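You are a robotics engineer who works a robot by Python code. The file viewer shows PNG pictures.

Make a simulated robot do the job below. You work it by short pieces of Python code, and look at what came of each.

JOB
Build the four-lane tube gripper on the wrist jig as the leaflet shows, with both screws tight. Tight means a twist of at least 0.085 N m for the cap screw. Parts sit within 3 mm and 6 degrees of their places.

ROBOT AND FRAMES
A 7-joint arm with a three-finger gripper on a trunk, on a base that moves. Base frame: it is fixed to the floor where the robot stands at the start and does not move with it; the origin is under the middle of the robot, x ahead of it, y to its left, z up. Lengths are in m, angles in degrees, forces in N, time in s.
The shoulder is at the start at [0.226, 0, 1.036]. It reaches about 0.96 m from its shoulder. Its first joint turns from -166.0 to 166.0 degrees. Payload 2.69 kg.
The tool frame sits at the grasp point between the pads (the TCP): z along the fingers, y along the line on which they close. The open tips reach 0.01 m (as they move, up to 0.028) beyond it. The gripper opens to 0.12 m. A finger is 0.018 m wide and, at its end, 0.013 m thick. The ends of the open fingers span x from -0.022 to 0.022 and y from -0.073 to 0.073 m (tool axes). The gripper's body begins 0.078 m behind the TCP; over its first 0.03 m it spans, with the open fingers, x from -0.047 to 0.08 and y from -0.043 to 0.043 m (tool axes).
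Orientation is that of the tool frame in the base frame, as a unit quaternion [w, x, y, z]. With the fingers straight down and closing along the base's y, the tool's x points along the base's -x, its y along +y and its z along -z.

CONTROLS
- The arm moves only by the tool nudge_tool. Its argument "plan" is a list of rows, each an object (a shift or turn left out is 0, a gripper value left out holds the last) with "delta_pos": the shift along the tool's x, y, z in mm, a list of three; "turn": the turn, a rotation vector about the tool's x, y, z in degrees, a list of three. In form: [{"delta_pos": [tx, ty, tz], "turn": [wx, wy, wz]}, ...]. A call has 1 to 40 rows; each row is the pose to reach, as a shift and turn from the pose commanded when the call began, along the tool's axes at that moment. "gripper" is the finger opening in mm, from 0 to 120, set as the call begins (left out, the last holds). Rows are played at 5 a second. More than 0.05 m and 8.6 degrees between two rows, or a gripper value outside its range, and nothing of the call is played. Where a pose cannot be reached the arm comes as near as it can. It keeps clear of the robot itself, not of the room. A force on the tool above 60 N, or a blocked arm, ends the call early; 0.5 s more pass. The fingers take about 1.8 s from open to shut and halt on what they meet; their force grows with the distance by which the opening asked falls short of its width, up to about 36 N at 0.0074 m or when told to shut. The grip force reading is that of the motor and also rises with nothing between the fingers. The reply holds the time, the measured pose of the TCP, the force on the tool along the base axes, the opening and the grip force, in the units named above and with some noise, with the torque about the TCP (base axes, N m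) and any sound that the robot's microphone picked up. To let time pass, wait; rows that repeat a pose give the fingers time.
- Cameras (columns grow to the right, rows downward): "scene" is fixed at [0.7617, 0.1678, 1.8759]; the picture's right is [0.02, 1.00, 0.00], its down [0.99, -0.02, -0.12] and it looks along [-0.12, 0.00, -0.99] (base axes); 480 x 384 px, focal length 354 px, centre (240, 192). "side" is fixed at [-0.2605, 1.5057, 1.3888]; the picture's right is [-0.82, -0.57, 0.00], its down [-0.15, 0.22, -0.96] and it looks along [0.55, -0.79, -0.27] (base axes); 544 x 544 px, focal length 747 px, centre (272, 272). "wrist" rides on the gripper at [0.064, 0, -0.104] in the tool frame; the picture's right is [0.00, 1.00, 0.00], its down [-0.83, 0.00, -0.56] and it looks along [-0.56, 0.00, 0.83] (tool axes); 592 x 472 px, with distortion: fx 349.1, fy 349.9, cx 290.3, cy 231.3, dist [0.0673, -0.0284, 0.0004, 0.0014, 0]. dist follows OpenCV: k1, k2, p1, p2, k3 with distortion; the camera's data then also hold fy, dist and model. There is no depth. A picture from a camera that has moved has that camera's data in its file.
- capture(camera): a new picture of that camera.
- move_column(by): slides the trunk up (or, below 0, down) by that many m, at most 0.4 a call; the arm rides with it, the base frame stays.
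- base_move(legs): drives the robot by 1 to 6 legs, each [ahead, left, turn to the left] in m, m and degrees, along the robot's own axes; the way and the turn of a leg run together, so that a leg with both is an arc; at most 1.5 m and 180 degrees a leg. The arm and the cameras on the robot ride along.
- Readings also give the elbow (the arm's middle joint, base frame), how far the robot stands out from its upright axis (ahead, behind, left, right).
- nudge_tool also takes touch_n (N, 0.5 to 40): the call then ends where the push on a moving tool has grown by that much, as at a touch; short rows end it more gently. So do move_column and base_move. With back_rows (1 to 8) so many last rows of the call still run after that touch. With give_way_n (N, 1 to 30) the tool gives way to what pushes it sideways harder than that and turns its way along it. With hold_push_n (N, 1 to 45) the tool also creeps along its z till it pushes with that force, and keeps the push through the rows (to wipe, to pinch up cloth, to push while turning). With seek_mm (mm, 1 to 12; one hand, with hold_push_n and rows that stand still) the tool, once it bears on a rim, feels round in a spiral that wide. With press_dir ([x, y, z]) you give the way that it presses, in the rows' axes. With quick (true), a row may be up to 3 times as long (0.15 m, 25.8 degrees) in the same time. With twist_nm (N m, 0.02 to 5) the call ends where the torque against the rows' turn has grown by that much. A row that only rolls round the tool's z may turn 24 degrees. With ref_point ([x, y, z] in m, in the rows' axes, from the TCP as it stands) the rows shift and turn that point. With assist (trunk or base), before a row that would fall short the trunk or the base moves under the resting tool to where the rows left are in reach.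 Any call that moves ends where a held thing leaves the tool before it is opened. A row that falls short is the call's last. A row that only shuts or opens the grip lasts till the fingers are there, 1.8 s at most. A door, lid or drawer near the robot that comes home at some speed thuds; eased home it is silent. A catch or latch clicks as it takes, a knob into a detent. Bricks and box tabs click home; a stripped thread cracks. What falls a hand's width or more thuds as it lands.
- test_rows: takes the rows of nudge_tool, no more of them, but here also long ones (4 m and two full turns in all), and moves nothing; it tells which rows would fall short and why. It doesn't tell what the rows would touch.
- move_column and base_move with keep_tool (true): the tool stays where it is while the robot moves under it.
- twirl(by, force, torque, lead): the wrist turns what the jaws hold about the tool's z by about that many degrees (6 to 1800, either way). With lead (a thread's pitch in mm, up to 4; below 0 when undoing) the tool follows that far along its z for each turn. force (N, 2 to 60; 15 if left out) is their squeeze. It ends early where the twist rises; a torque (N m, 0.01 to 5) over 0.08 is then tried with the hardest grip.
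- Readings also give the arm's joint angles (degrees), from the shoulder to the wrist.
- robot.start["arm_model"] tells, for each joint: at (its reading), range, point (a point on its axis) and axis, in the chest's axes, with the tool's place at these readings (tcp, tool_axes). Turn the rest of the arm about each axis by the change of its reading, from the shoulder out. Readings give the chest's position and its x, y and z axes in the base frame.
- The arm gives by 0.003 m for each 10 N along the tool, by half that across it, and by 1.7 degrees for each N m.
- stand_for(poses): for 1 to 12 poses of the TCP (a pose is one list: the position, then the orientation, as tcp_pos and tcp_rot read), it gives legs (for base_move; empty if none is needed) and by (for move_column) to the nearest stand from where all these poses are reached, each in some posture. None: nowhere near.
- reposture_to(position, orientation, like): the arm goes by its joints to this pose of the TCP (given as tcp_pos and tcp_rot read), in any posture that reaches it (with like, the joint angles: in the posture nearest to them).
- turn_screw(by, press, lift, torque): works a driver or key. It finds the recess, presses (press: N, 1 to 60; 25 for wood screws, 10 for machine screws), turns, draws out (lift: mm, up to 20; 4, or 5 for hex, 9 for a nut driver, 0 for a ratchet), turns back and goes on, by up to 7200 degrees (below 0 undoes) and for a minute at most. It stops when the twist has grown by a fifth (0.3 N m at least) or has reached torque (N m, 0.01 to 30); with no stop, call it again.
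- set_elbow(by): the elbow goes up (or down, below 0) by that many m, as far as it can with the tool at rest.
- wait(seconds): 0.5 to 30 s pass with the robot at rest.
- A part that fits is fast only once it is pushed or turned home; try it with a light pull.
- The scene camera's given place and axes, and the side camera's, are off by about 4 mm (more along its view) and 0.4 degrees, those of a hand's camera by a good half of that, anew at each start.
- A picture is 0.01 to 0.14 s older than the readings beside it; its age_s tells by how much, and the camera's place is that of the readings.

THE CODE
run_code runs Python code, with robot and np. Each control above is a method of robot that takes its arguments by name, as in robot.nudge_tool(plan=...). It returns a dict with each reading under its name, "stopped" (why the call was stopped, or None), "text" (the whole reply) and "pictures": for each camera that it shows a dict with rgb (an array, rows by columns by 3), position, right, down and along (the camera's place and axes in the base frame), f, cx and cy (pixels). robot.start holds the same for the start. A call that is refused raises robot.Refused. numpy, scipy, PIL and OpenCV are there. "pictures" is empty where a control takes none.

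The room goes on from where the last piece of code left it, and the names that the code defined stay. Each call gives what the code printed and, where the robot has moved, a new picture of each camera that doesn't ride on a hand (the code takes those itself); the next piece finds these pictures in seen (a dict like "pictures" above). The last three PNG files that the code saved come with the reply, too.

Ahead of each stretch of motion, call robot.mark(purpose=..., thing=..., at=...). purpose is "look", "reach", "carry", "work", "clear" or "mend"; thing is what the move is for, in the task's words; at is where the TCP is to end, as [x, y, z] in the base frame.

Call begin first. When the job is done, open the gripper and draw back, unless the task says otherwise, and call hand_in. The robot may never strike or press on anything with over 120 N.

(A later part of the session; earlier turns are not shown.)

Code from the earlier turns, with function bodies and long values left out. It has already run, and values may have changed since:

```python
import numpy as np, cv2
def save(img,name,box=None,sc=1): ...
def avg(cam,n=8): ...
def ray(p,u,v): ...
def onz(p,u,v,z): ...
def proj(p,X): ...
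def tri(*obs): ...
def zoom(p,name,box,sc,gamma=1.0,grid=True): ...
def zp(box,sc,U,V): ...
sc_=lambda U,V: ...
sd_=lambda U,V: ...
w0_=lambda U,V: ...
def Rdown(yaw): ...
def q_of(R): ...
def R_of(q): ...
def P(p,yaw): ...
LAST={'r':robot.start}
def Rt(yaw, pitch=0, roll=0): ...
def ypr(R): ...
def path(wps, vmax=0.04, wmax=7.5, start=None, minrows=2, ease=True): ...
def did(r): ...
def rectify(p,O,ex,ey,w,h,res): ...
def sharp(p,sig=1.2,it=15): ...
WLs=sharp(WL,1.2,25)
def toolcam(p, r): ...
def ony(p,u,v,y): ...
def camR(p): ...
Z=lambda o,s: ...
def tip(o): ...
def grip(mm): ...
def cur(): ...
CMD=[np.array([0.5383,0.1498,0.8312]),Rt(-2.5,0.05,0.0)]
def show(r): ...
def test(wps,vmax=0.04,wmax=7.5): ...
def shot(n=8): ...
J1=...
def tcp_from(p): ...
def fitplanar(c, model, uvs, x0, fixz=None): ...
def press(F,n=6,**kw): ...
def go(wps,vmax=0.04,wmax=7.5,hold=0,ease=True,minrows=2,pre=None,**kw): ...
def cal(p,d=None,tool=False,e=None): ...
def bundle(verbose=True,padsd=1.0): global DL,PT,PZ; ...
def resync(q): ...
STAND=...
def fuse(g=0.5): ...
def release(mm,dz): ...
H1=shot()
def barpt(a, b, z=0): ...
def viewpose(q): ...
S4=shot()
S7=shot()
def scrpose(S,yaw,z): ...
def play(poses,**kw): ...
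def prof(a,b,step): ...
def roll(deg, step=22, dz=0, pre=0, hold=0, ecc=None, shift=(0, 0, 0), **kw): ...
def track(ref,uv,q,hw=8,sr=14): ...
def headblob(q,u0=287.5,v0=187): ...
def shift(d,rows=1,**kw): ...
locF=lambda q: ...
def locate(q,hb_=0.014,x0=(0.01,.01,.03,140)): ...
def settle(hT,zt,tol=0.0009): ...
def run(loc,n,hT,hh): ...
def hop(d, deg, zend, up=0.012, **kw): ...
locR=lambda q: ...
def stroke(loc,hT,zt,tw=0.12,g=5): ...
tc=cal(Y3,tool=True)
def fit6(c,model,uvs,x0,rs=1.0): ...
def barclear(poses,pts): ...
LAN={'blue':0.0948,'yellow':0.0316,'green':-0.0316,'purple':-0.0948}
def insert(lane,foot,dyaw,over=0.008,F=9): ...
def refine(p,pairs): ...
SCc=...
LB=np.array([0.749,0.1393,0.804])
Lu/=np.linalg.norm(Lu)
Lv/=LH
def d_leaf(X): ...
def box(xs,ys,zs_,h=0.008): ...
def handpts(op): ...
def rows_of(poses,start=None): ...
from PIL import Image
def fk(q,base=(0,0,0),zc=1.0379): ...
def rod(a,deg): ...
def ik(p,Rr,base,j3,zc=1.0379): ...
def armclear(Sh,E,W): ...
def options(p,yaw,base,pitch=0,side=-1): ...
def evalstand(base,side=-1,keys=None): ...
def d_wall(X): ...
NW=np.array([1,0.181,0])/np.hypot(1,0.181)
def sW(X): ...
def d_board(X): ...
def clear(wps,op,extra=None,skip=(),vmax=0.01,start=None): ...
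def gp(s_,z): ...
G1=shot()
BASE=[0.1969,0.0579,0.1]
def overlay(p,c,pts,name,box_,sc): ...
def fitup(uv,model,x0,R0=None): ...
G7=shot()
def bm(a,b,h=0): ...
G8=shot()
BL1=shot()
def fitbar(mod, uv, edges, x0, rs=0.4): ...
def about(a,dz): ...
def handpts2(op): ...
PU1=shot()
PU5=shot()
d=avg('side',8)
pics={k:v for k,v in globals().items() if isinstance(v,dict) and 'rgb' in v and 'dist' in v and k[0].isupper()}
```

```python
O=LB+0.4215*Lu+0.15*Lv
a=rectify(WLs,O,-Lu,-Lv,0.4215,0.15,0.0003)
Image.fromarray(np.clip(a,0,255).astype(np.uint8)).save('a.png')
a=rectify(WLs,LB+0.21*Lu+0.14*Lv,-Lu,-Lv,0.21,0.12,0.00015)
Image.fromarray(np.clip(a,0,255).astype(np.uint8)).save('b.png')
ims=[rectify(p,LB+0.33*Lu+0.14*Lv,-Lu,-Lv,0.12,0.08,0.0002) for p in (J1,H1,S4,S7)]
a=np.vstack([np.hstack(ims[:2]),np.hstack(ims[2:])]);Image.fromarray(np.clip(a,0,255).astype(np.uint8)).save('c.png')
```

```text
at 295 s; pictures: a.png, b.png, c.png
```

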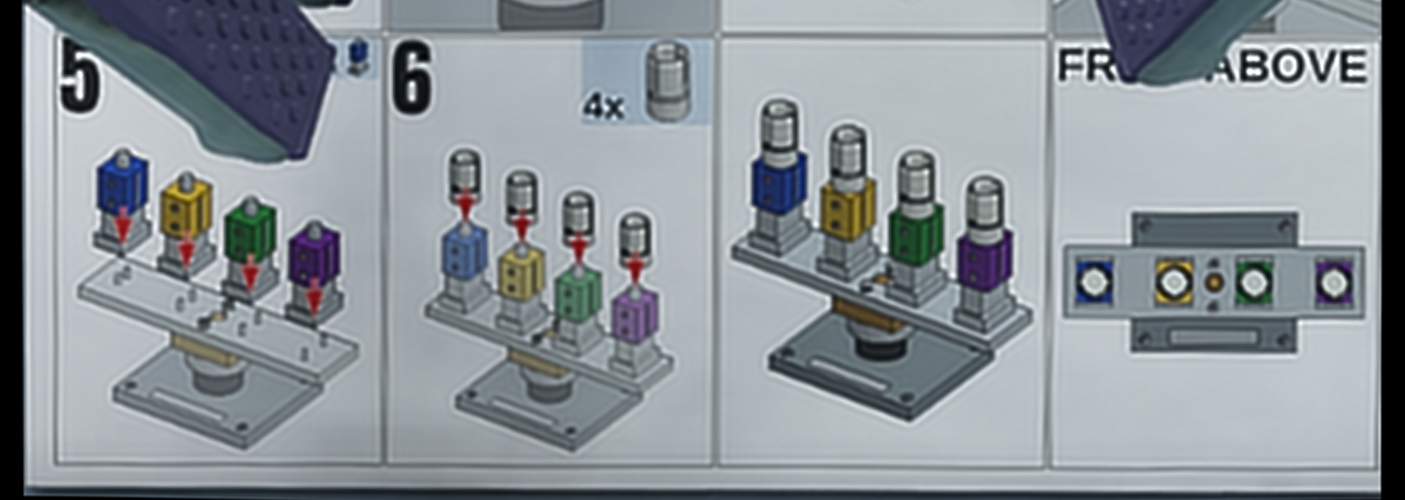

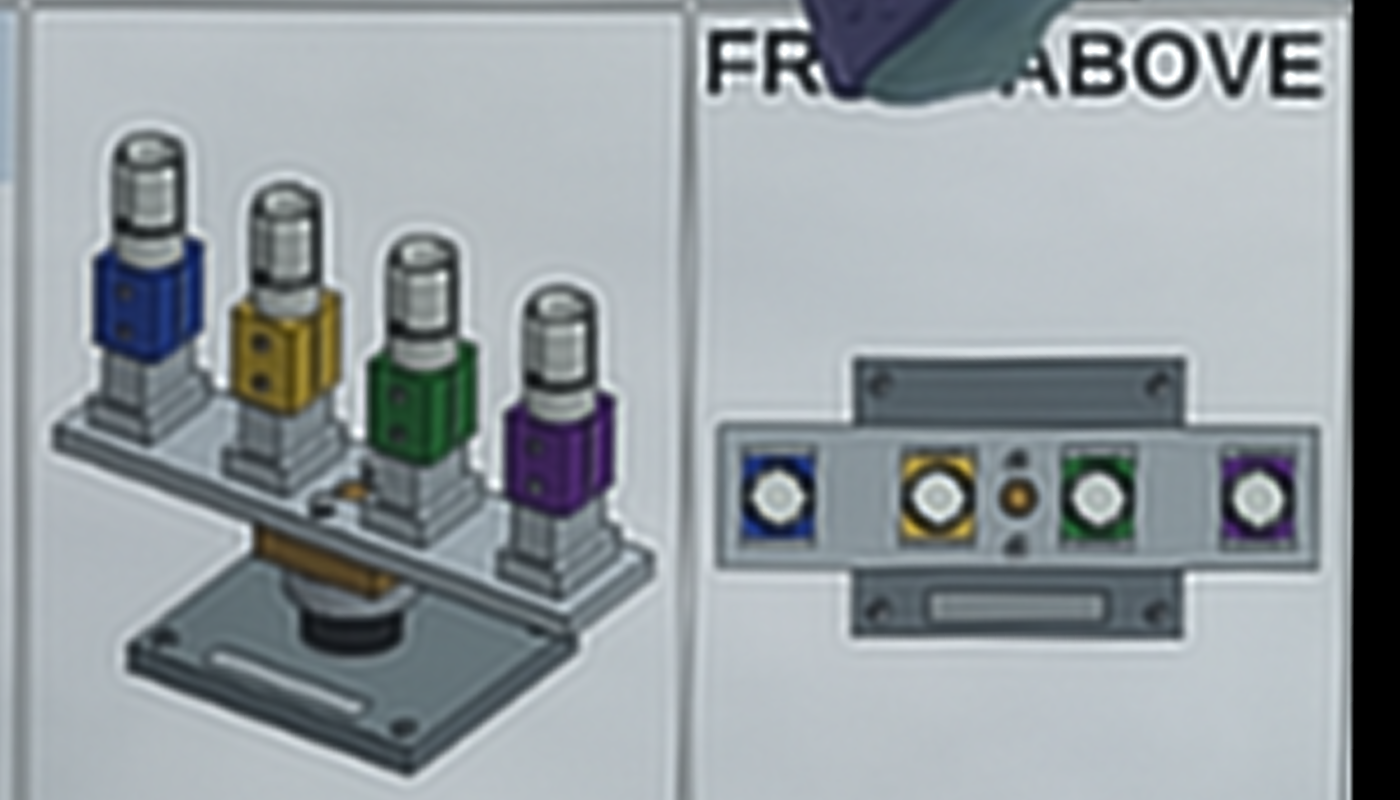

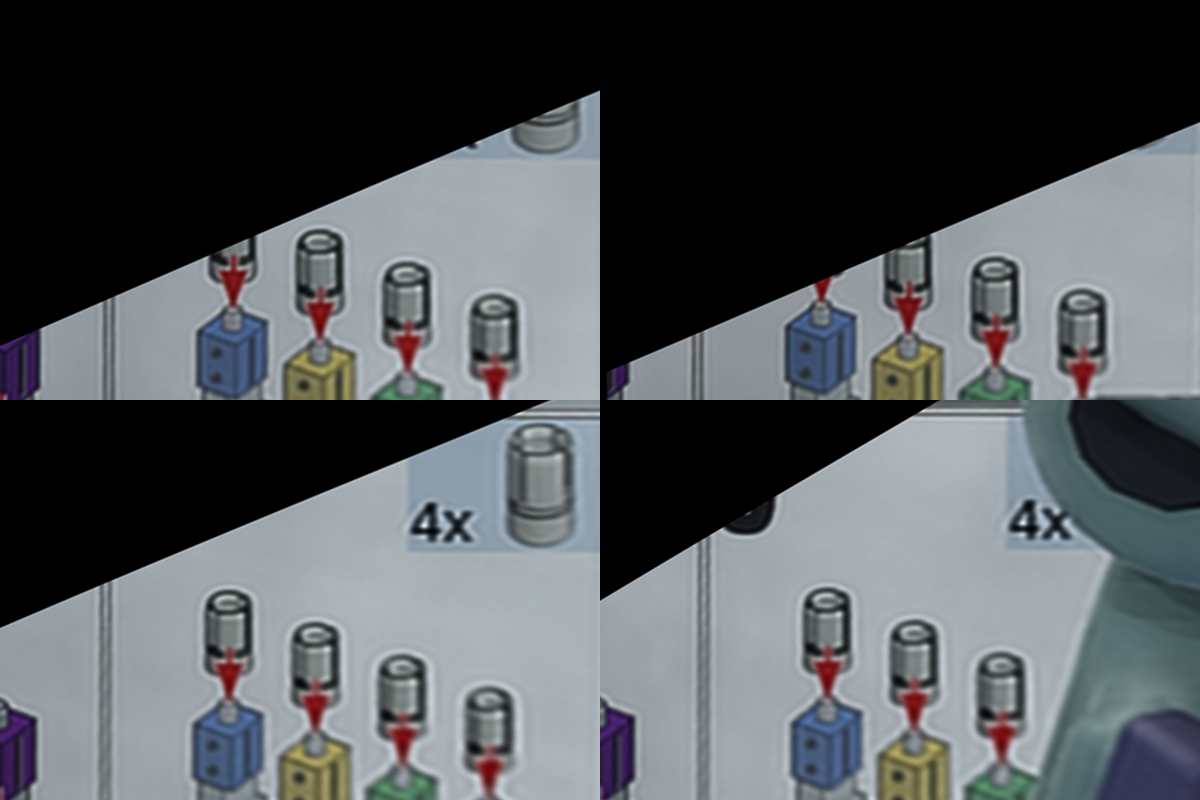

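```python
def ringm(r,h,a0=0): return [(r*np.cos(np.radians(a0+90*k)),r*np.sin(np.radians(a0+90*k)),h) for k in range(4)]
za_=Z((475,35),9);zb_=Z((390,100),11)
o3=[za_(590,445),za_(975,265),za_(1000,592),za_(625,748)];o2=[zb_(482,425),zb_(770,455),zb_(652,730),zb_(370,692)]
for nm,p,o in (('c3',PU1,o3),('c2',PU5,o2)):
    c=cal(p)
    for h in (0.845,0.847,0.849):
        X=np.array([onz(c,*q,h) for q in o]);C_=X.mean(0);D_=X-C_
        print(nm,h,C_.round(4),np.linalg.norm(D_,axis=1).round(4),(np.degrees(np.arctan2(D_[:,1],D_[:,0]))%90).round(1))
def fclear(q,base,zc=1.0379):
    p,R,pts=fk(q,base,zc);W=pts[5];ax=pts[4]-W;ax/=np.linalg.norm(ax);s_=np.cross(ax,R[:,2]);s_/=np.linalg.norm(s_);u=np.cross(s_,ax)
    X=np.array([W+t*ax+a*s_+b*u for t in np.arange(0,0.3,0.005) for a in np.linspace(-.033,.033,9) for b in (-.034,.034)])
    return d_leaf(X).min()
for j3 in range(-70,-147,-8):
    o=[]
    for z in (0.856,0.895):
        q,E,W,Sh=ik(np.array([0.9925,0.274,z]),Rt(-215),BASE,j3);o.append((round(q[1],1),E.round(3).tolist(),round(fclear(q,BASE),3)))
    print(j3,o)
print('green grasp was',fclear([-7.8,114.7,-119.6,63.2,-53.8,77.9,72.9],BASE),'view',fclear([-3.4,100.8,-87.8,63.8,-83.3,96.4,79.8],BASE))
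zoom(BL1,'a.png',(0,150,190,350),6,gamma=0.8)
s=avg('scene',12);zoom(s,'b.png',(215,295,295,340),14,gamma=0.8)
```

```text
c3 0.845 [0.9407 0.0064 0.845 ] [0.0116 0.0116 0.0119 0.0115] [31.2 31.9 31.  30.5]
c3 0.847 [0.94   0.0077 0.847 ] [0.0115 0.0114 0.0117 0.0114] [31.2 31.9 31.  30.5]
c3 0.849 [0.9392 0.009  0.849 ] [0.0113 0.0113 0.0116 0.0113] [31.2 31.9 31.  30.5]
c2 0.845 [0.6205 0.2439 0.845 ] [0.0115 0.012  0.0119 0.012 ] [47.9 47.5 48.  45.6]
c2 0.847 [0.6211 0.2449 0.847 ] [0.0114 0.0118 0.0118 0.0119] [47.9 47.5 48.  45.6]
c2 0.849 [0.6217 0.2459 0.849 ] [0.0113 0.0117 0.0117 0.0117] [47.9 47.5 48.  45.6]
-70 [(np.float64(81.2), [0.778, -0.001, 0.994], np.float64(0.013)), (np.float64(85.9), [0.781, 0.001, 1.024], np.float64(0.0))]
-78 [(np.float64(87.0), [0.779, -0.011, 1.027], np.float64(0.008)), (np.float64(91.7), [0.779, -0.008, 1.056], np.float64(0.001))]
-86 [(np.float64(93.2), [0.777, -0.015, 1.06], np.float64(0.002)), (np.float64(97.8), [0.775, -0.012, 1.089], np.float64(0.015))]
-94 [(np.float64(99.4), [0.774, -0.014, 1.095], np.float64(0.001)), (np.float64(103.9), [0.769, -0.01, 1.122], np.float64(0.03))]
-102 [(np.float64(105.5), [0.768, -0.007, 1.127], np.float64(0.007)), (np.float64(109.7), [0.761, -0.003, 1.153], np.float64(0.042))]
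-110 [(np.float64(111.1), [0.761, 0.004, 1.156], np.float64(0.018)), (np.float64(115.1), [0.753, 0.008, 1.18], np.float64(0.051))]
-118 [(np.float64(116.1), [0.753, 0.018, 1.181], np.float64(0.025)), (np.float64(119.9), [0.744, 0.022, 1.203], np.float64(0.057))]
-126 [(np.float64(120.4), [0.745, 0.035, 1.202], np.float64(0.031)), (np.float64(124.0), [0.734, 0.038, 1.222], np.float64(0.062))]
-134 [(np.float64(124.1), [0.737, 0.053, 1.219], np.float64(0.035)), (np.float64(127.5), [0.725, 0.055, 1.238], np.float64(0.065))]
-142 [(np.float64(127.0), [0.728, 0.071, 1.233], np.float64(0.038)), (np.float64(130.3), [0.717, 0.073, 1.25], np.float64(0.067))]
green grasp was 0.038325830943388435 view 0.02837727045616655
at 295 s; pictures: a.png, b.png
```

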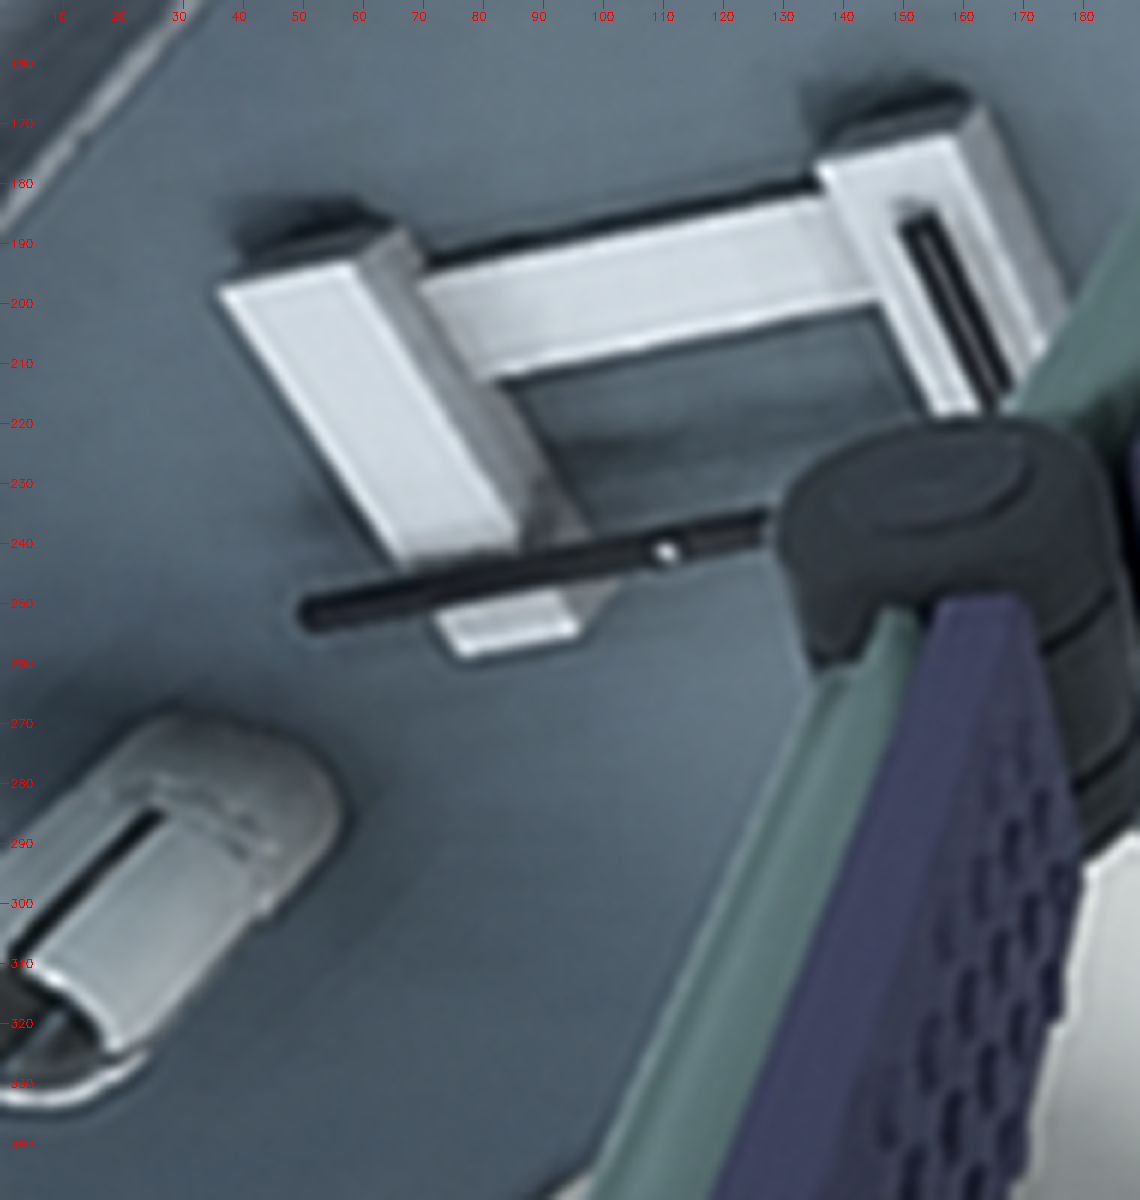

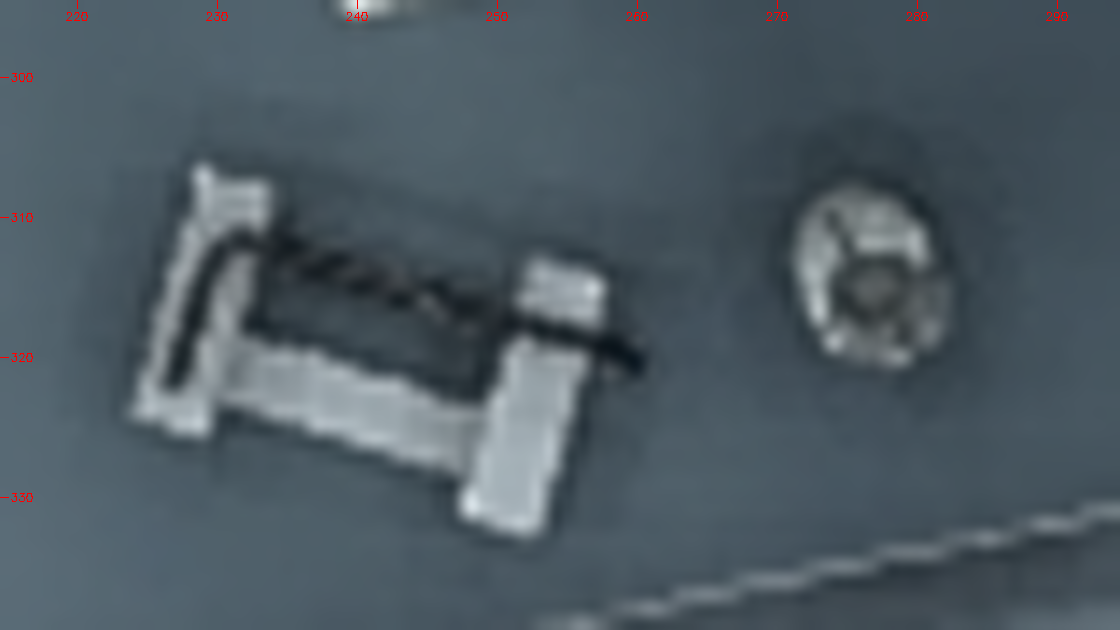

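```python
c=cal(BL1);za_=Z((0,150),6);zs_=Z((215,295),14)
print('key tip',tri((c,*za_(302,616)),(SCc,*zs_(645,366))))
print('stand corner',tri((c,*za_(218,292)),(SCc,*zs_(543,535))))
C4=onz(SCc,*zs_(878,297),0.845);print('c4 scene',C4)
X=onz(c,*za_(12,957),0.845);print('slot top',X,np.degrees(np.arctan2(*(X-C4)[1::-1]))%90,np.linalg.norm(X-C4))
X=onz(c,*za_(128,1063),0.845);print('slot top 2',X,np.degrees(np.arctan2(*(X-C4)[1::-1]))%90,np.linalg.norm(X-C4))
# height of c2 from several views
zg=Z((0,0),2.2);zf=Z((0,0),2.6)
print('c2 top',tri((cal(PU5),*np.mean(o2,0)),(cal(G7),*zg(1183,298)),(cal(G8),*zg(1208,321)),(cal(G1),412.5,141.5)))
AW=np.array([-NW[1],NW[0],0])
def lean(yaw,th):
    a=ypr(rod(AW,-th)@Rt(yaw));a[0]+=360*round((yaw-a[0])/360);return tuple(a)
print(Rt(*lean(-242,20))[:,2])
C4=np.array([0.9925,0.274,0]);STAND['key']=(0.995,0.215,0.825)
def g4(s_,z,along=0): return C4+NW*(sW(C4)[0]-s_)+AW*along+[0,0,z]
p0=CMD[0].copy()
w4=[(p0+[0,0,0.045],-170.2),((0.69,0.32,1.07),lean(-188,8)),(g4(0.19,1.138,0.01),lean(-218,20)),(g4(0.10,1.11),lean(-235,20)),(g4(0.066,1.03),lean(-241,15)),(g4(0.054,0.97),lean(-242,11)),(g4(0.048,0.922),lean(-242,8))]
ok=test(w4,vmax=0.03);clear(w4,0.044,skip=('purple',))
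for j3 in (-78,-86,-94):
    q,E,W,Sh=ik(w4[-1][0],Rt(*w4[-1][1]),BASE,j3);print(j3,q.round(0),E.round(3),round(fclear(q,BASE),3))
```

```text
key tip (array([1.014 , 0.2276, 0.8161]), [0.9, 0.9])
stand corner (array([1.0484, 0.206 , 0.8111]), [1.1, 1.1])
c4 scene [0.9952 0.2735 0.845 ]
slot top [1.0018 0.2616 0.845 ] 29.32123592793485 0.013614728391204008
slot top 2 [0.984  0.2643 0.845 ] 39.60610001158054 0.014483787722851443
c2 top (array([0.6212, 0.2463, 0.8492]), [0.8, 0.9, 1.2, 0.7])
[ 0.3366  0.0609 -0.9397]
23 rows: every row is in reach
{'leaf': 0.018, 'board': 0.034, 'zmin': 0.889, 'green': 0.007, 'c4': 0.044} leaf at [0.923 0.263 1.121] [-0.022  0.036  0.028] board at [0.992 0.274 0.922] [ 0.012 -0.051 -0.26 ]
-78 [ 20.  95. -78.  83. -93.  98. 125.] [ 0.772 -0.031  1.075] 0.026
-86 [ 21. 102. -86.  83. -85.  90. 124.] [ 0.765 -0.034  1.114] 0.042
-94 [ 21. 109. -94.  83. -77.  84. 123.] [ 0.755 -0.031  1.152] 0.053
at 295 s; pictures: scene, side
```

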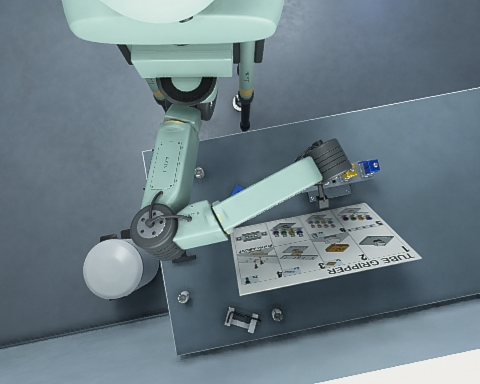

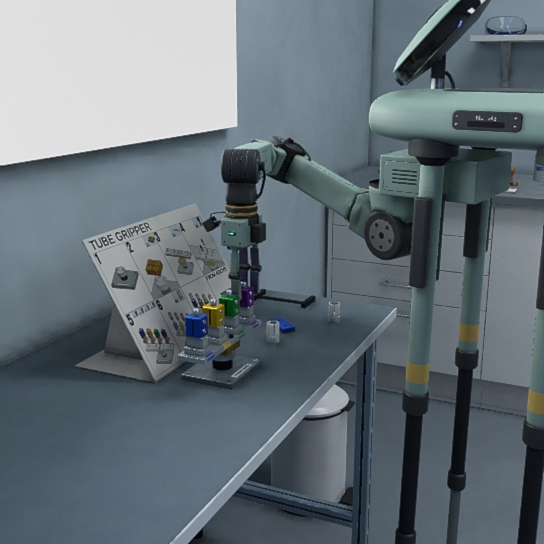

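```python
C4=np.array([0.994,0.2735,0])
w4=[(p0+[0,0,0.045],-170.2),((0.69,0.32,1.075),lean(-187,8)),(g4(0.19,1.148,0.01),lean(-215,20)),(g4(0.095,1.122),lean(-231,20)),(g4(0.064,1.035),lean(-236,15)),(g4(0.053,0.97),lean(-237,11)),(g4(0.047,0.922),lean(-237,8))]
ok=test(w4,vmax=0.03);clear(w4,0.044,skip=('purple',))
if ok:
    robot.mark(purpose='reach',thing='collet',at=[0.994,0.2735,0.856])
    r=go(w4,vmax=0.03); print('forearm',fclear(r['joint angles'],BASE)); fuse(0.5)
    K1=shot(); zoom(K1,'k1.png',(0,0,592,472),2,gamma=0.8)
```

```text
24 rows: every row is in reach
{'leaf': 0.03, 'board': 0.033, 'zmin': 0.889, 'green': 0.007, 'c4': 0.044} leaf at [0.918 0.262 1.136] [-0.022  0.036  0.028] board at [0.993 0.273 0.922] [ 0.024 -0.046 -0.26 ]
t 300.6 p [0.9936 0.2736 0.9235] ypr [122.48  -3.41  -7.63] | p-cmd [0.8 0.3 1.5] [-0.32 -0.33 -0.24] F [-0.2, 0.6, 0.1] T [0.01, 0.01, 0.01] open 0.0444 gf 0.0 
   J [20.5, 101.0, -84.8, 81.7, -86.5, 91.6, 119.1] elb [0.7648, -0.0335, 1.1052] stopped: None
    ["joints allow a turn about the tool's z of: [50.0, -290.0]"]
forearm 0.04133712829324463
fused by [0.2 0.1 0.6] -> [0.993  0.2734 0.9226] [122.74  -3.15  -7.44]
cam-derived minus reading [-0.9 -0.2 -0.7] [0.17 0.12 0.03]
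at 301 s; pictures: scene, side, k1.png
```

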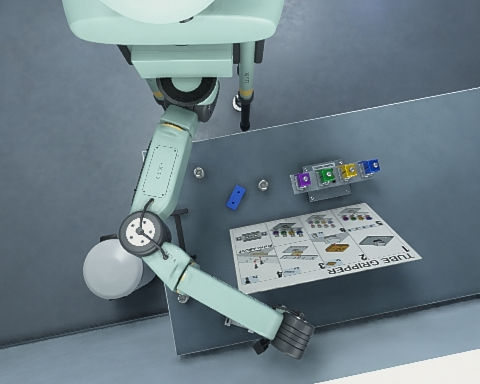

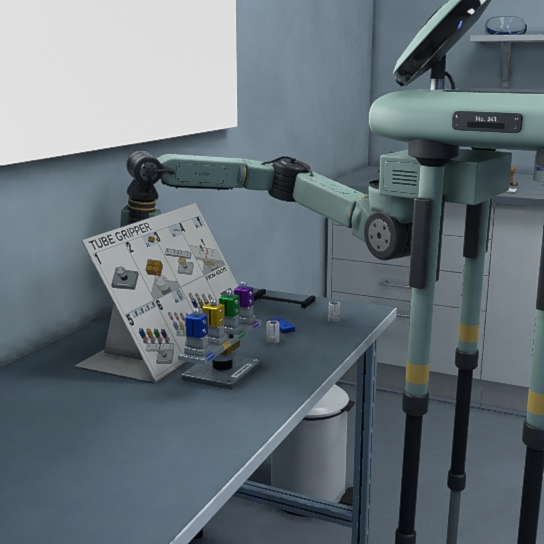

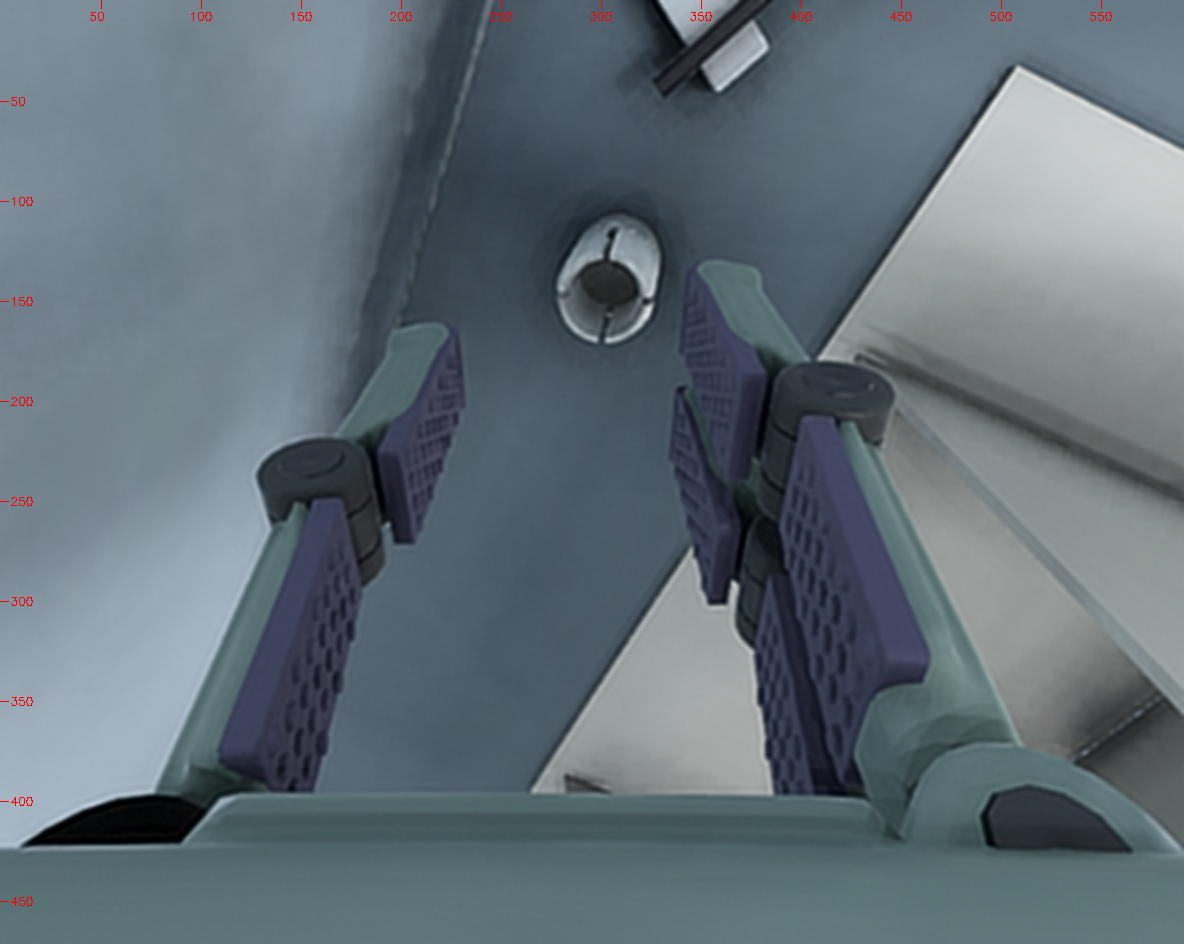

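```python
r=robot.set_elbow(by=0.13); did(r); print('forearm',fclear(r['joint angles'],BASE))
fuse(0.5)
K2=shot(); zoom(K2,'k2.png',(265,95,345,185),12,gamma=0.8)
```

```text
t 302.0 p [0.9937 0.2736 0.9232] ypr [122.48  -3.41  -7.63] | p-cmd [0.7 0.2 0.6] [-0.26 -0.26 -0.19] F [-0.7, -0.6, 0.6] T [0.02, 0.02, -0.01] open 0.0444 gf 0.0 
   J [17.0, 122.7, -112.3, 81.9, -59.6, 70.2, 112.7] elb [0.7269, -0.0014, 1.2206] stopped: None
forearm 0.06751650581634881
fused by [0.2 0.  0.1] -> [0.9931 0.2734 0.9227] [122.7   -3.2   -7.49]
cam-derived minus reading [-0.9 -0.3 -0.8] [0.17 0.12 0.01]
at 302 s; pictures: scene, side, k2.png
```

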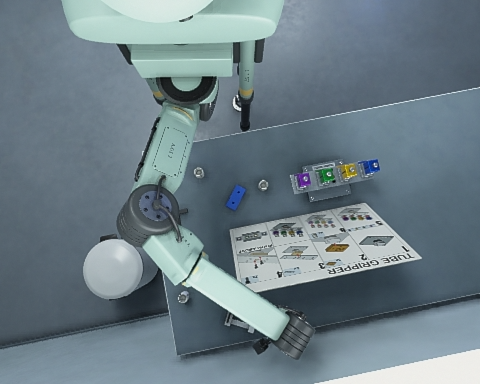

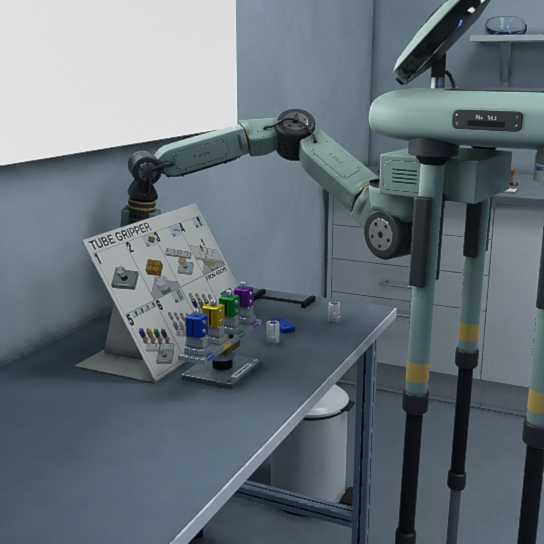

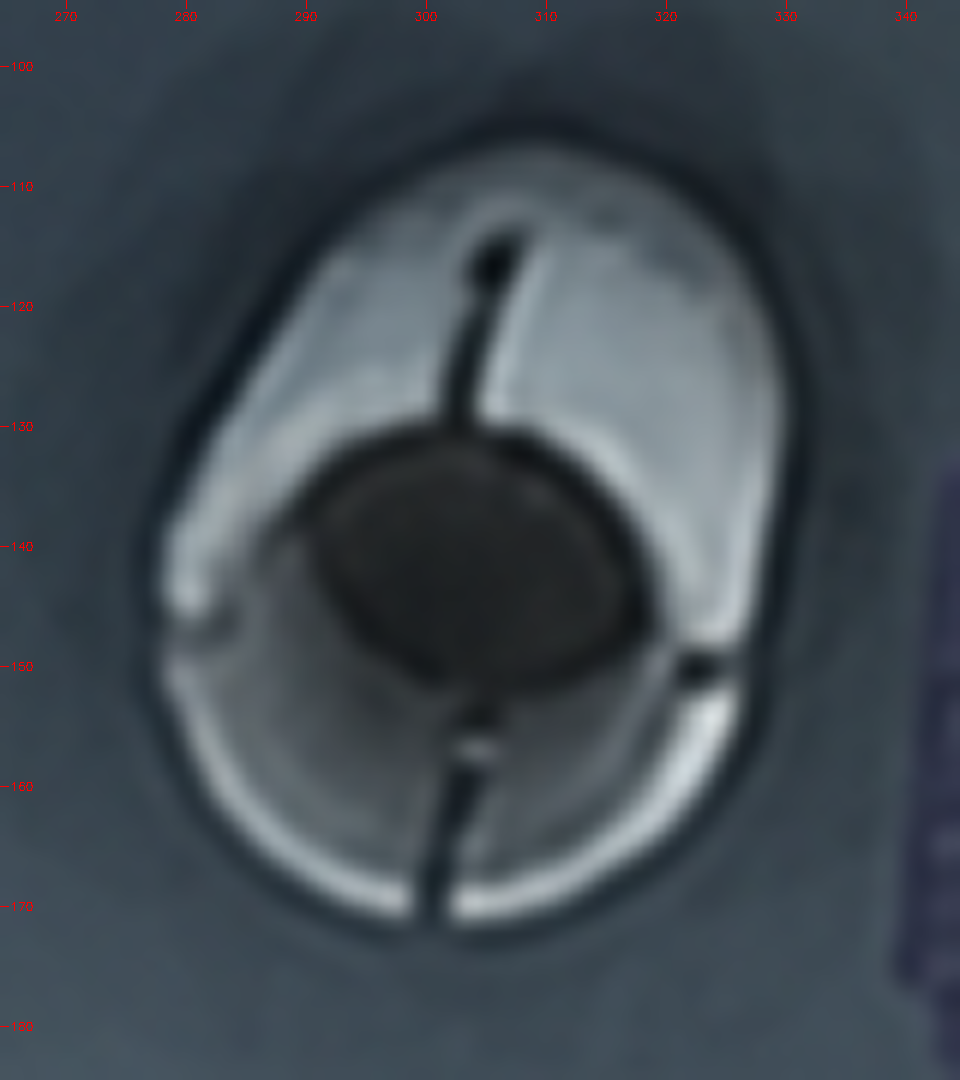

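```python
def ring(uv,h=0.846,pose=None):
    p0,R0=pose or CMD;c=dict(tc);c['position']=p0+R0@np.array(tc['position'])
    for k in('right','down','along'): c[k]=R0@np.array(tc[k])
    X=np.array([onz(c,*q,h) for q in uv]);C_=X.mean(0);D_=X-C_;an=np.angle(np.exp(4j*np.arctan2(D_[:,1],D_[:,0])).mean(),deg=True)/4%90
    print('centre',C_.round(4),'r',np.linalg.norm(D_,axis=1).round(4),'slots',round(an,1));return C_,an
z_=Z((265,95),12)
C_,an=ring([z_(460,400),z_(703,668),z_(432,905),z_(185,628)])
yk=an-270
pK=np.r_[C_[:2],0.882]
wd=[(pK+[0,0,0.018],lean(yk,3.5)),(pK,yk)]
clear(wd,0.044)
for j3 in (-100,-105,-110):
    q,E,W,Sh=ik(pK,Rt(yk),BASE,j3);print(j3,round(fclear(q,BASE),3))
```

```text
centre [0.9951 0.2734 0.846 ] r [0.0112 0.0116 0.0117 0.0117] slots 31.4
{'leaf': 0.047, 'board': 0.025, 'zmin': 0.854, 'c4': 0.01, 'key': 0.03} leaf at [0.994 0.273 0.92 ] [-0.024  0.044 -0.14 ] board at [0.995 0.273 0.897] [ 0.021 -0.04  -0.275]
-100 0.028
-105 0.034
-110 0.04
at 302 s; pictures: none, as the robot has not moved
```

```python
r=go(wd,vmax=0.02,ease=False,minrows=3); print('forearm',fclear(r['joint angles'],BASE))
r=robot.set_elbow(by=0.08); did(r); print('forearm',fclear(r['joint angles'],BASE))
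fuse(0.5)
K3=shot(); zoom(K3,'k3.png',(240,100,330,215),10,gamma=0.8)
```

```text
t 303.0 p [0.9958 0.2727 0.8834] ypr [121.59  -0.1   -0.06] | p-cmd [ 0.7 -0.7  1.4] [ 0.21 -0.1  -0.06] F [-0.5, 1.0, 0.5] T [0.01, -0.02, -0.01] open 0.0444 gf 0.0 
   J [15.3, 111.2, -106.2, 74.0, -65.0, 81.3, 112.3] elb [0.7577, 0.0017, 1.156] stopped: None
    ["joints allow a turn about the tool's z of: [60.0, -280.0]"]
forearm 0.037747758651343416
t 304.0 p [0.9957 0.2731 0.8832] ypr [121.59  -0.14  -0.21] | p-cmd [ 0.6 -0.3  1.2] [ 0.21 -0.14 -0.21] F [-0.4, -0.1, 0.2] T [-0.01, -0.03, -0.01] open 0.0444 gf 0.1 
   J [8.6, 123.1, -127.1, 74.1, -45.4, 70.2, 104.6] elb [0.7356, 0.0397, 1.2162] stopped: None
forearm 0.05405954684814526
fused by [ 0.1 -0.6  0.7] -> [0.9952 0.2728 0.8827] [121.44  -0.05  -0.04]
cam-derived minus reading [-0.6 -1.8  0.2] [ 0.09 -0.1   0.07]
at 304 s; pictures: scene, side, k3.png
```

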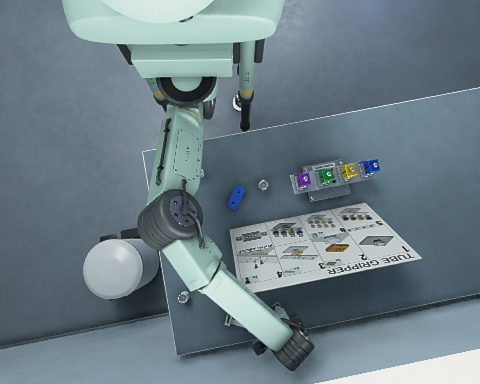

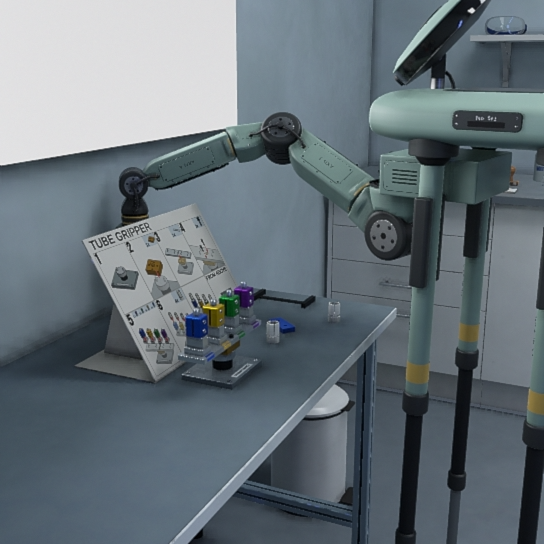

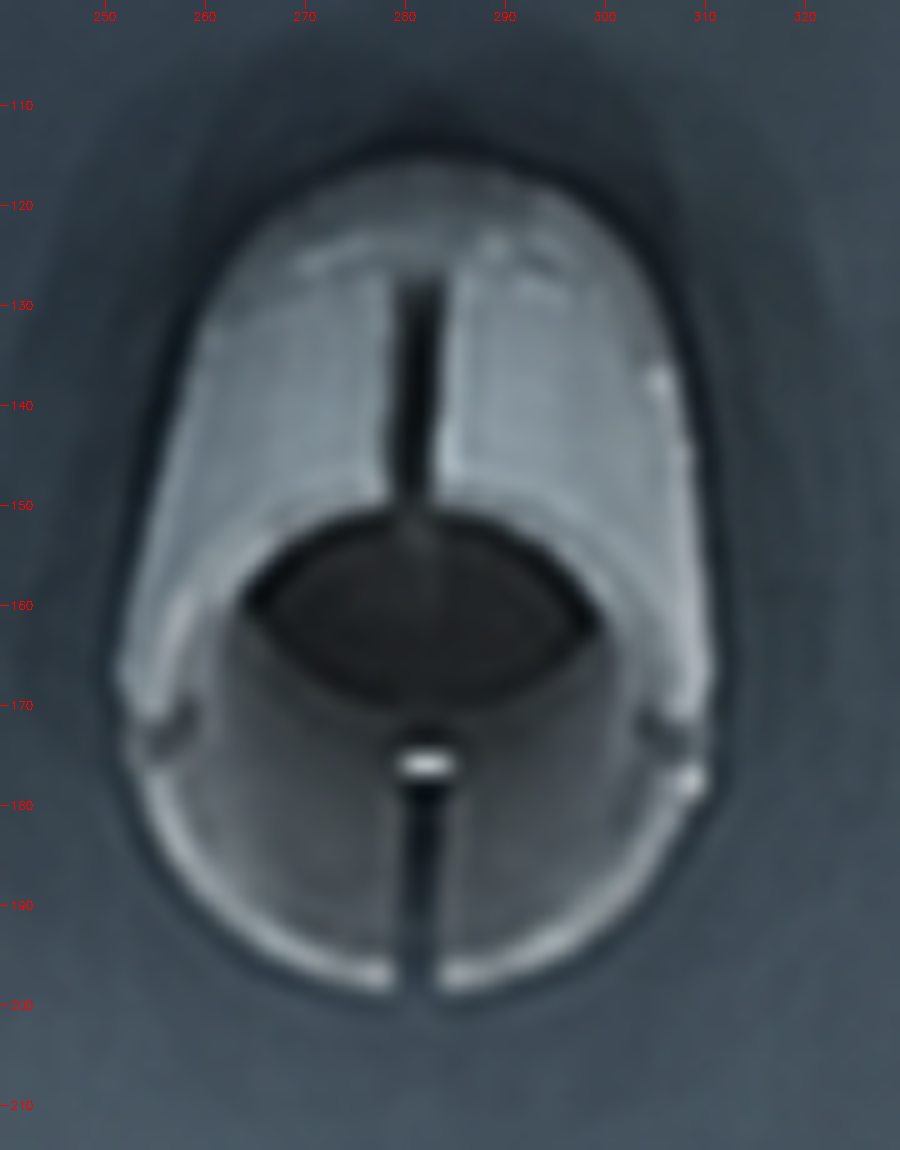

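```python
z_=Z((240,100),10)
C_,an=ring([z_(413,470),z_(685,750),z_(417,978),z_(152,750)])
pK=np.r_[C_[:2],0.8562]
r=go([(pK,an-270)],vmax=0.014,ease=False,minrows=2); print('forearm',fclear(r['joint angles'],BASE))
K4=shot(); zoom(K4,'k4.png',(225,105,345,255),7,gamma=0.8)
```

```text
centre [0.9969 0.2733 0.846 ] r [0.0123 0.0118 0.0116 0.0116] slots 31.7
t 304.9 p [0.9964 0.2737 0.8546] ypr [121.59  -0.1   -0.06] | p-cmd [-0.5  0.4 -1.6] [-0.09 -0.1  -0.06] F [-1.2, 0.3, -0.2] T [0.01, 0.0, 0.0] open 0.0444 gf 0.1 
   J [10.7, 117.6, -121.7, 74.6, -53.0, 70.9, 108.0] elb [0.7471, 0.0267, 1.1884] stopped: None
    ["joints allow a turn about the tool's z of: [70.0, -280.0]"]
forearm 0.028949610151421973
cam-derived minus reading [-1.2  0.2  0.5] [ 0.03 -0.03 -0.04]
at 305 s; pictures: scene, side, k4.png
```

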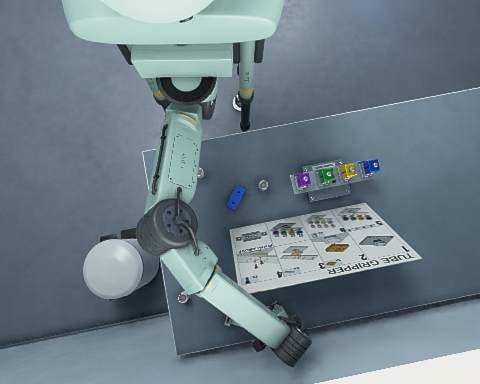

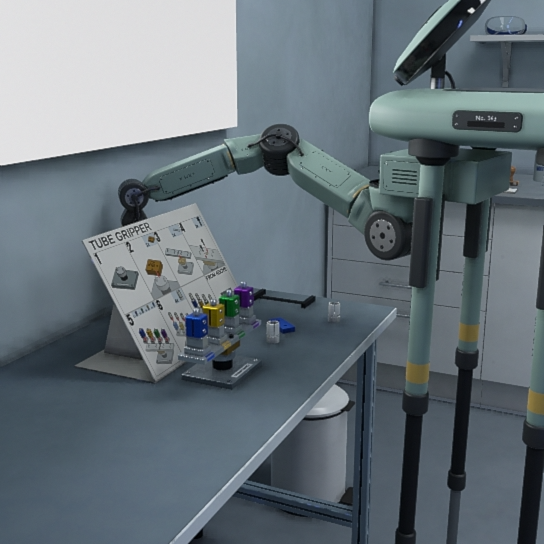

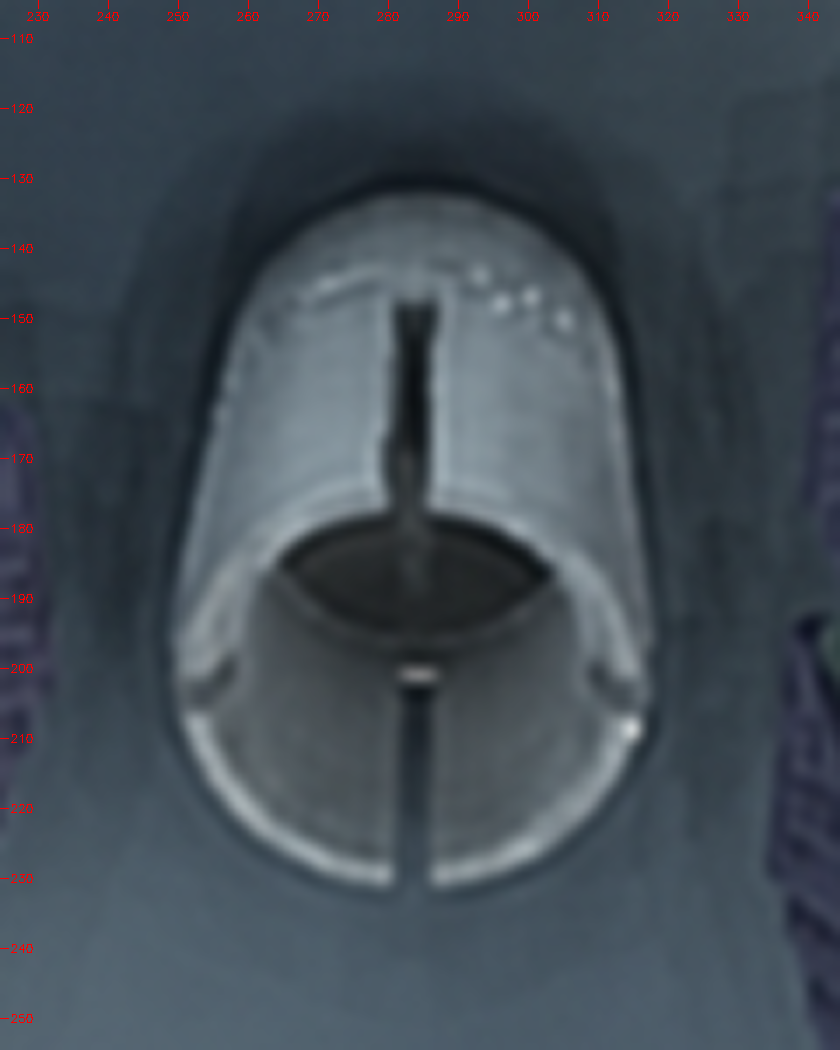

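```python
r=grip(18)
K5=shot(); zoom(K5,'k5.png',(225,105,345,255),7,gamma=0.8)
```

```text
t 306.2 p [0.9964 0.2747 0.8562] ypr [121.59  -0.1   -0.06] | p-cmd [-0.5  1.4  0. ] [-0.09 -0.1  -0.06] F [-0.9, -0.1, 0.3] T [0.02, 0.01, 0.0] open 0.0255 gf 34.8 
   J [10.7, 117.7, -121.7, 74.6, -52.9, 71.0, 108.0] elb [0.7471, 0.0267, 1.1884] stopped: None
    ['mean force: [0.1, 0.07, 0.0]', "joints allow a turn about the tool's z of: [70.0, -280.0]"]
cam-derived minus reading [-0.7 -0.9 -0. ] [ 0.06  0.01 -0.1 ]
at 306 s; pictures: scene, side, k5.png
```

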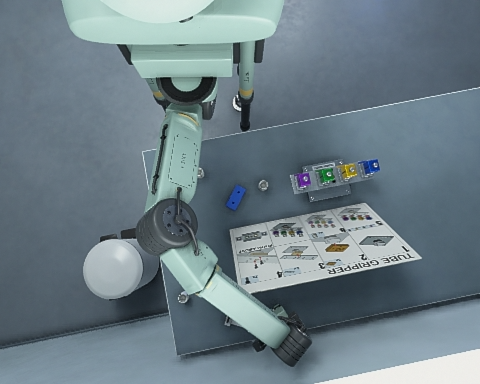

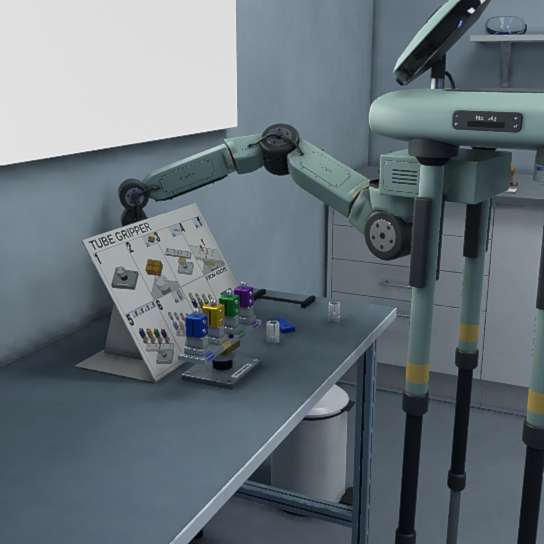

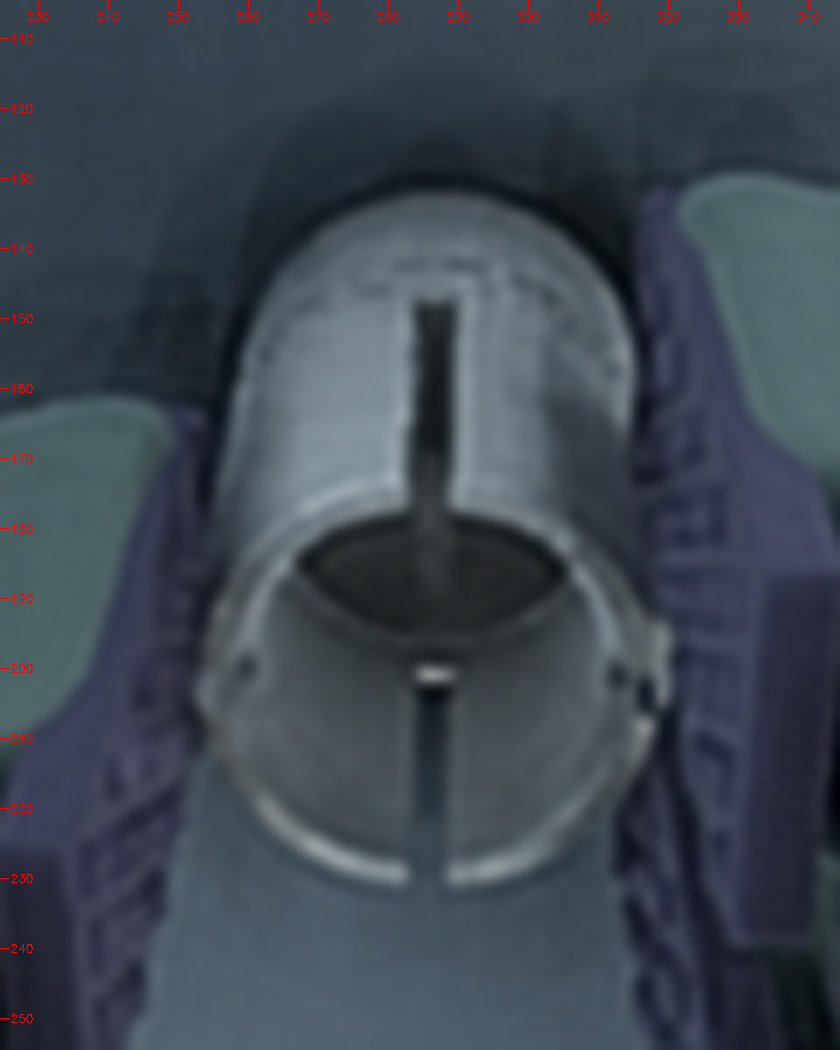

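```python
z_=Z((225,105),7)
def inhand(far,near,lft,rgt,bf,bl,br,zb):
    # rim slots (mid wall), base's front point and flanks
    for zt in (zb-0.047,zb-0.0455,zb-0.044):
        X=np.array([onz(tc,*q,zt) for q in (near,rgt,far,lft)]);C_=X.mean(0);print('rim z',round(zt,4),'centre',(C_[:2]*1000).round(2),'r',(np.linalg.norm(X-C_,axis=1)*1000).round(1))
    print('base front',(onz(tc,*bf,zb)*1000).round(2))
inhand(z_(428,877),z_(432,478),z_(210,700),z_(650,702),z_(437,189),None,None,0.0555)
CP=np.array([(0.0128*np.cos(a),0.0128*np.sin(a),z) for a in np.arange(0,6.28,.5) for z in (0.02,0.04,0.056)])
p0=CMD[0].copy();y0=LAST['yaw'];C4=np.r_[p0[:2],0]
pl=barpt(LAN['blue'],0);pl[2]=1.021
wc=[(p0+[0,0,0.022],lean(y0,1.5)),(g4(0.05,0.925),lean(y0,8)),(g4(0.058,1.0),lean(y0,14)),(g4(0.078,1.10,0.01),lean(-233,20)),(g4(0.125,1.168,0.035),lean(-222,21)),(g4(0.22,1.165,0.09),lean(-205,17)),((0.65,0.49,1.085),lean(-178,5)),(pl+[0.003,-0.002,0.022],-171),(pl,-170.1)]
ok=test(wc,vmax=0.03);clear(wc,0.026,extra=CP,skip=('c4',))
```

```text
rim z 0.0085 centre [1.19 0.77] r [12.3 11.7 11.5 11.6]
rim z 0.01 centre [0.35 0.75] r [12.5 11.8 11.7 11.8]
rim z 0.0115 centre [-0.49  0.73] r [12.6 12.  11.8 12. ]
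base front [12.84  0.68 55.5 ]
29 rows: every row is in reach
{'leaf': 0.032, 'board': 0.028, 'zmin': 0.804, 'yellow': 0.031, 'blue': 0.007, 'key': 0.01} leaf at [0.984 0.271 0.986] [-0.024  0.044 -0.101] board at [0.995 0.273 0.898] [ 0.021 -0.04  -0.275]
at 306 s; pictures: scene, side
```

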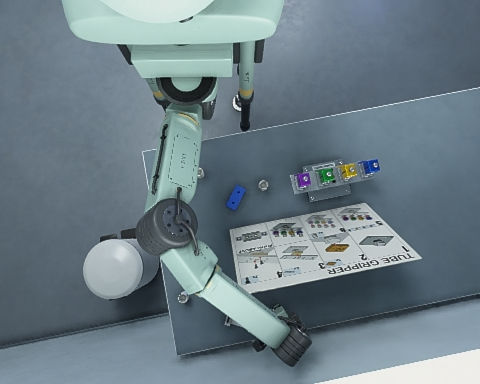

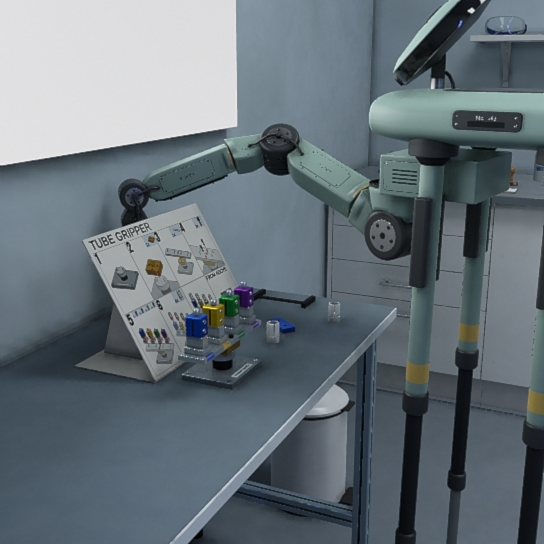

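```python
robot.mark(purpose='carry',thing='collet',at=[float(pl[0]),float(pl[1]),1.001])
r=go(wc,vmax=0.03); fuse(0.5); STAND.pop('c4')
K6=shot(); zoom(K6,'k6.png',(100,0,592,300),2.6); zoom(K6,'a.png',(225,60,345,255),6);zoom(K6,'b.png',(350,60,592,220),5)
```

```text
t 312.5 p [0.5905 0.5307 1.0211] ypr [-170.48   -0.11    0.01] | p-cmd [ 2.8 -0.2  0.1] [-0.38 -0.11  0.01] F [0.5, 0.1, -0.2] T [-0.01, -0.02, 0.01] open 0.0255 gf 34.8 
   J [-19.7, 112.6, -78.2, 93.0, -66.6, 99.7, 107.5] elb [0.7184, 0.2011, 1.1854] stopped: None
    ["joints allow a turn about the tool's z of: [70.0, -280.0]"]
fused by [ 0.6 -0.1 -0. ] -> [0.5883 0.5307 1.021 ] [-170.18   -0.04   -0.  ]
cam-derived minus reading [-3.4 -0.2 -0.4] [ 0.16 -0.06 -0.03]
at 312 s; pictures: scene, side, k6.png, a.png, b.png
```

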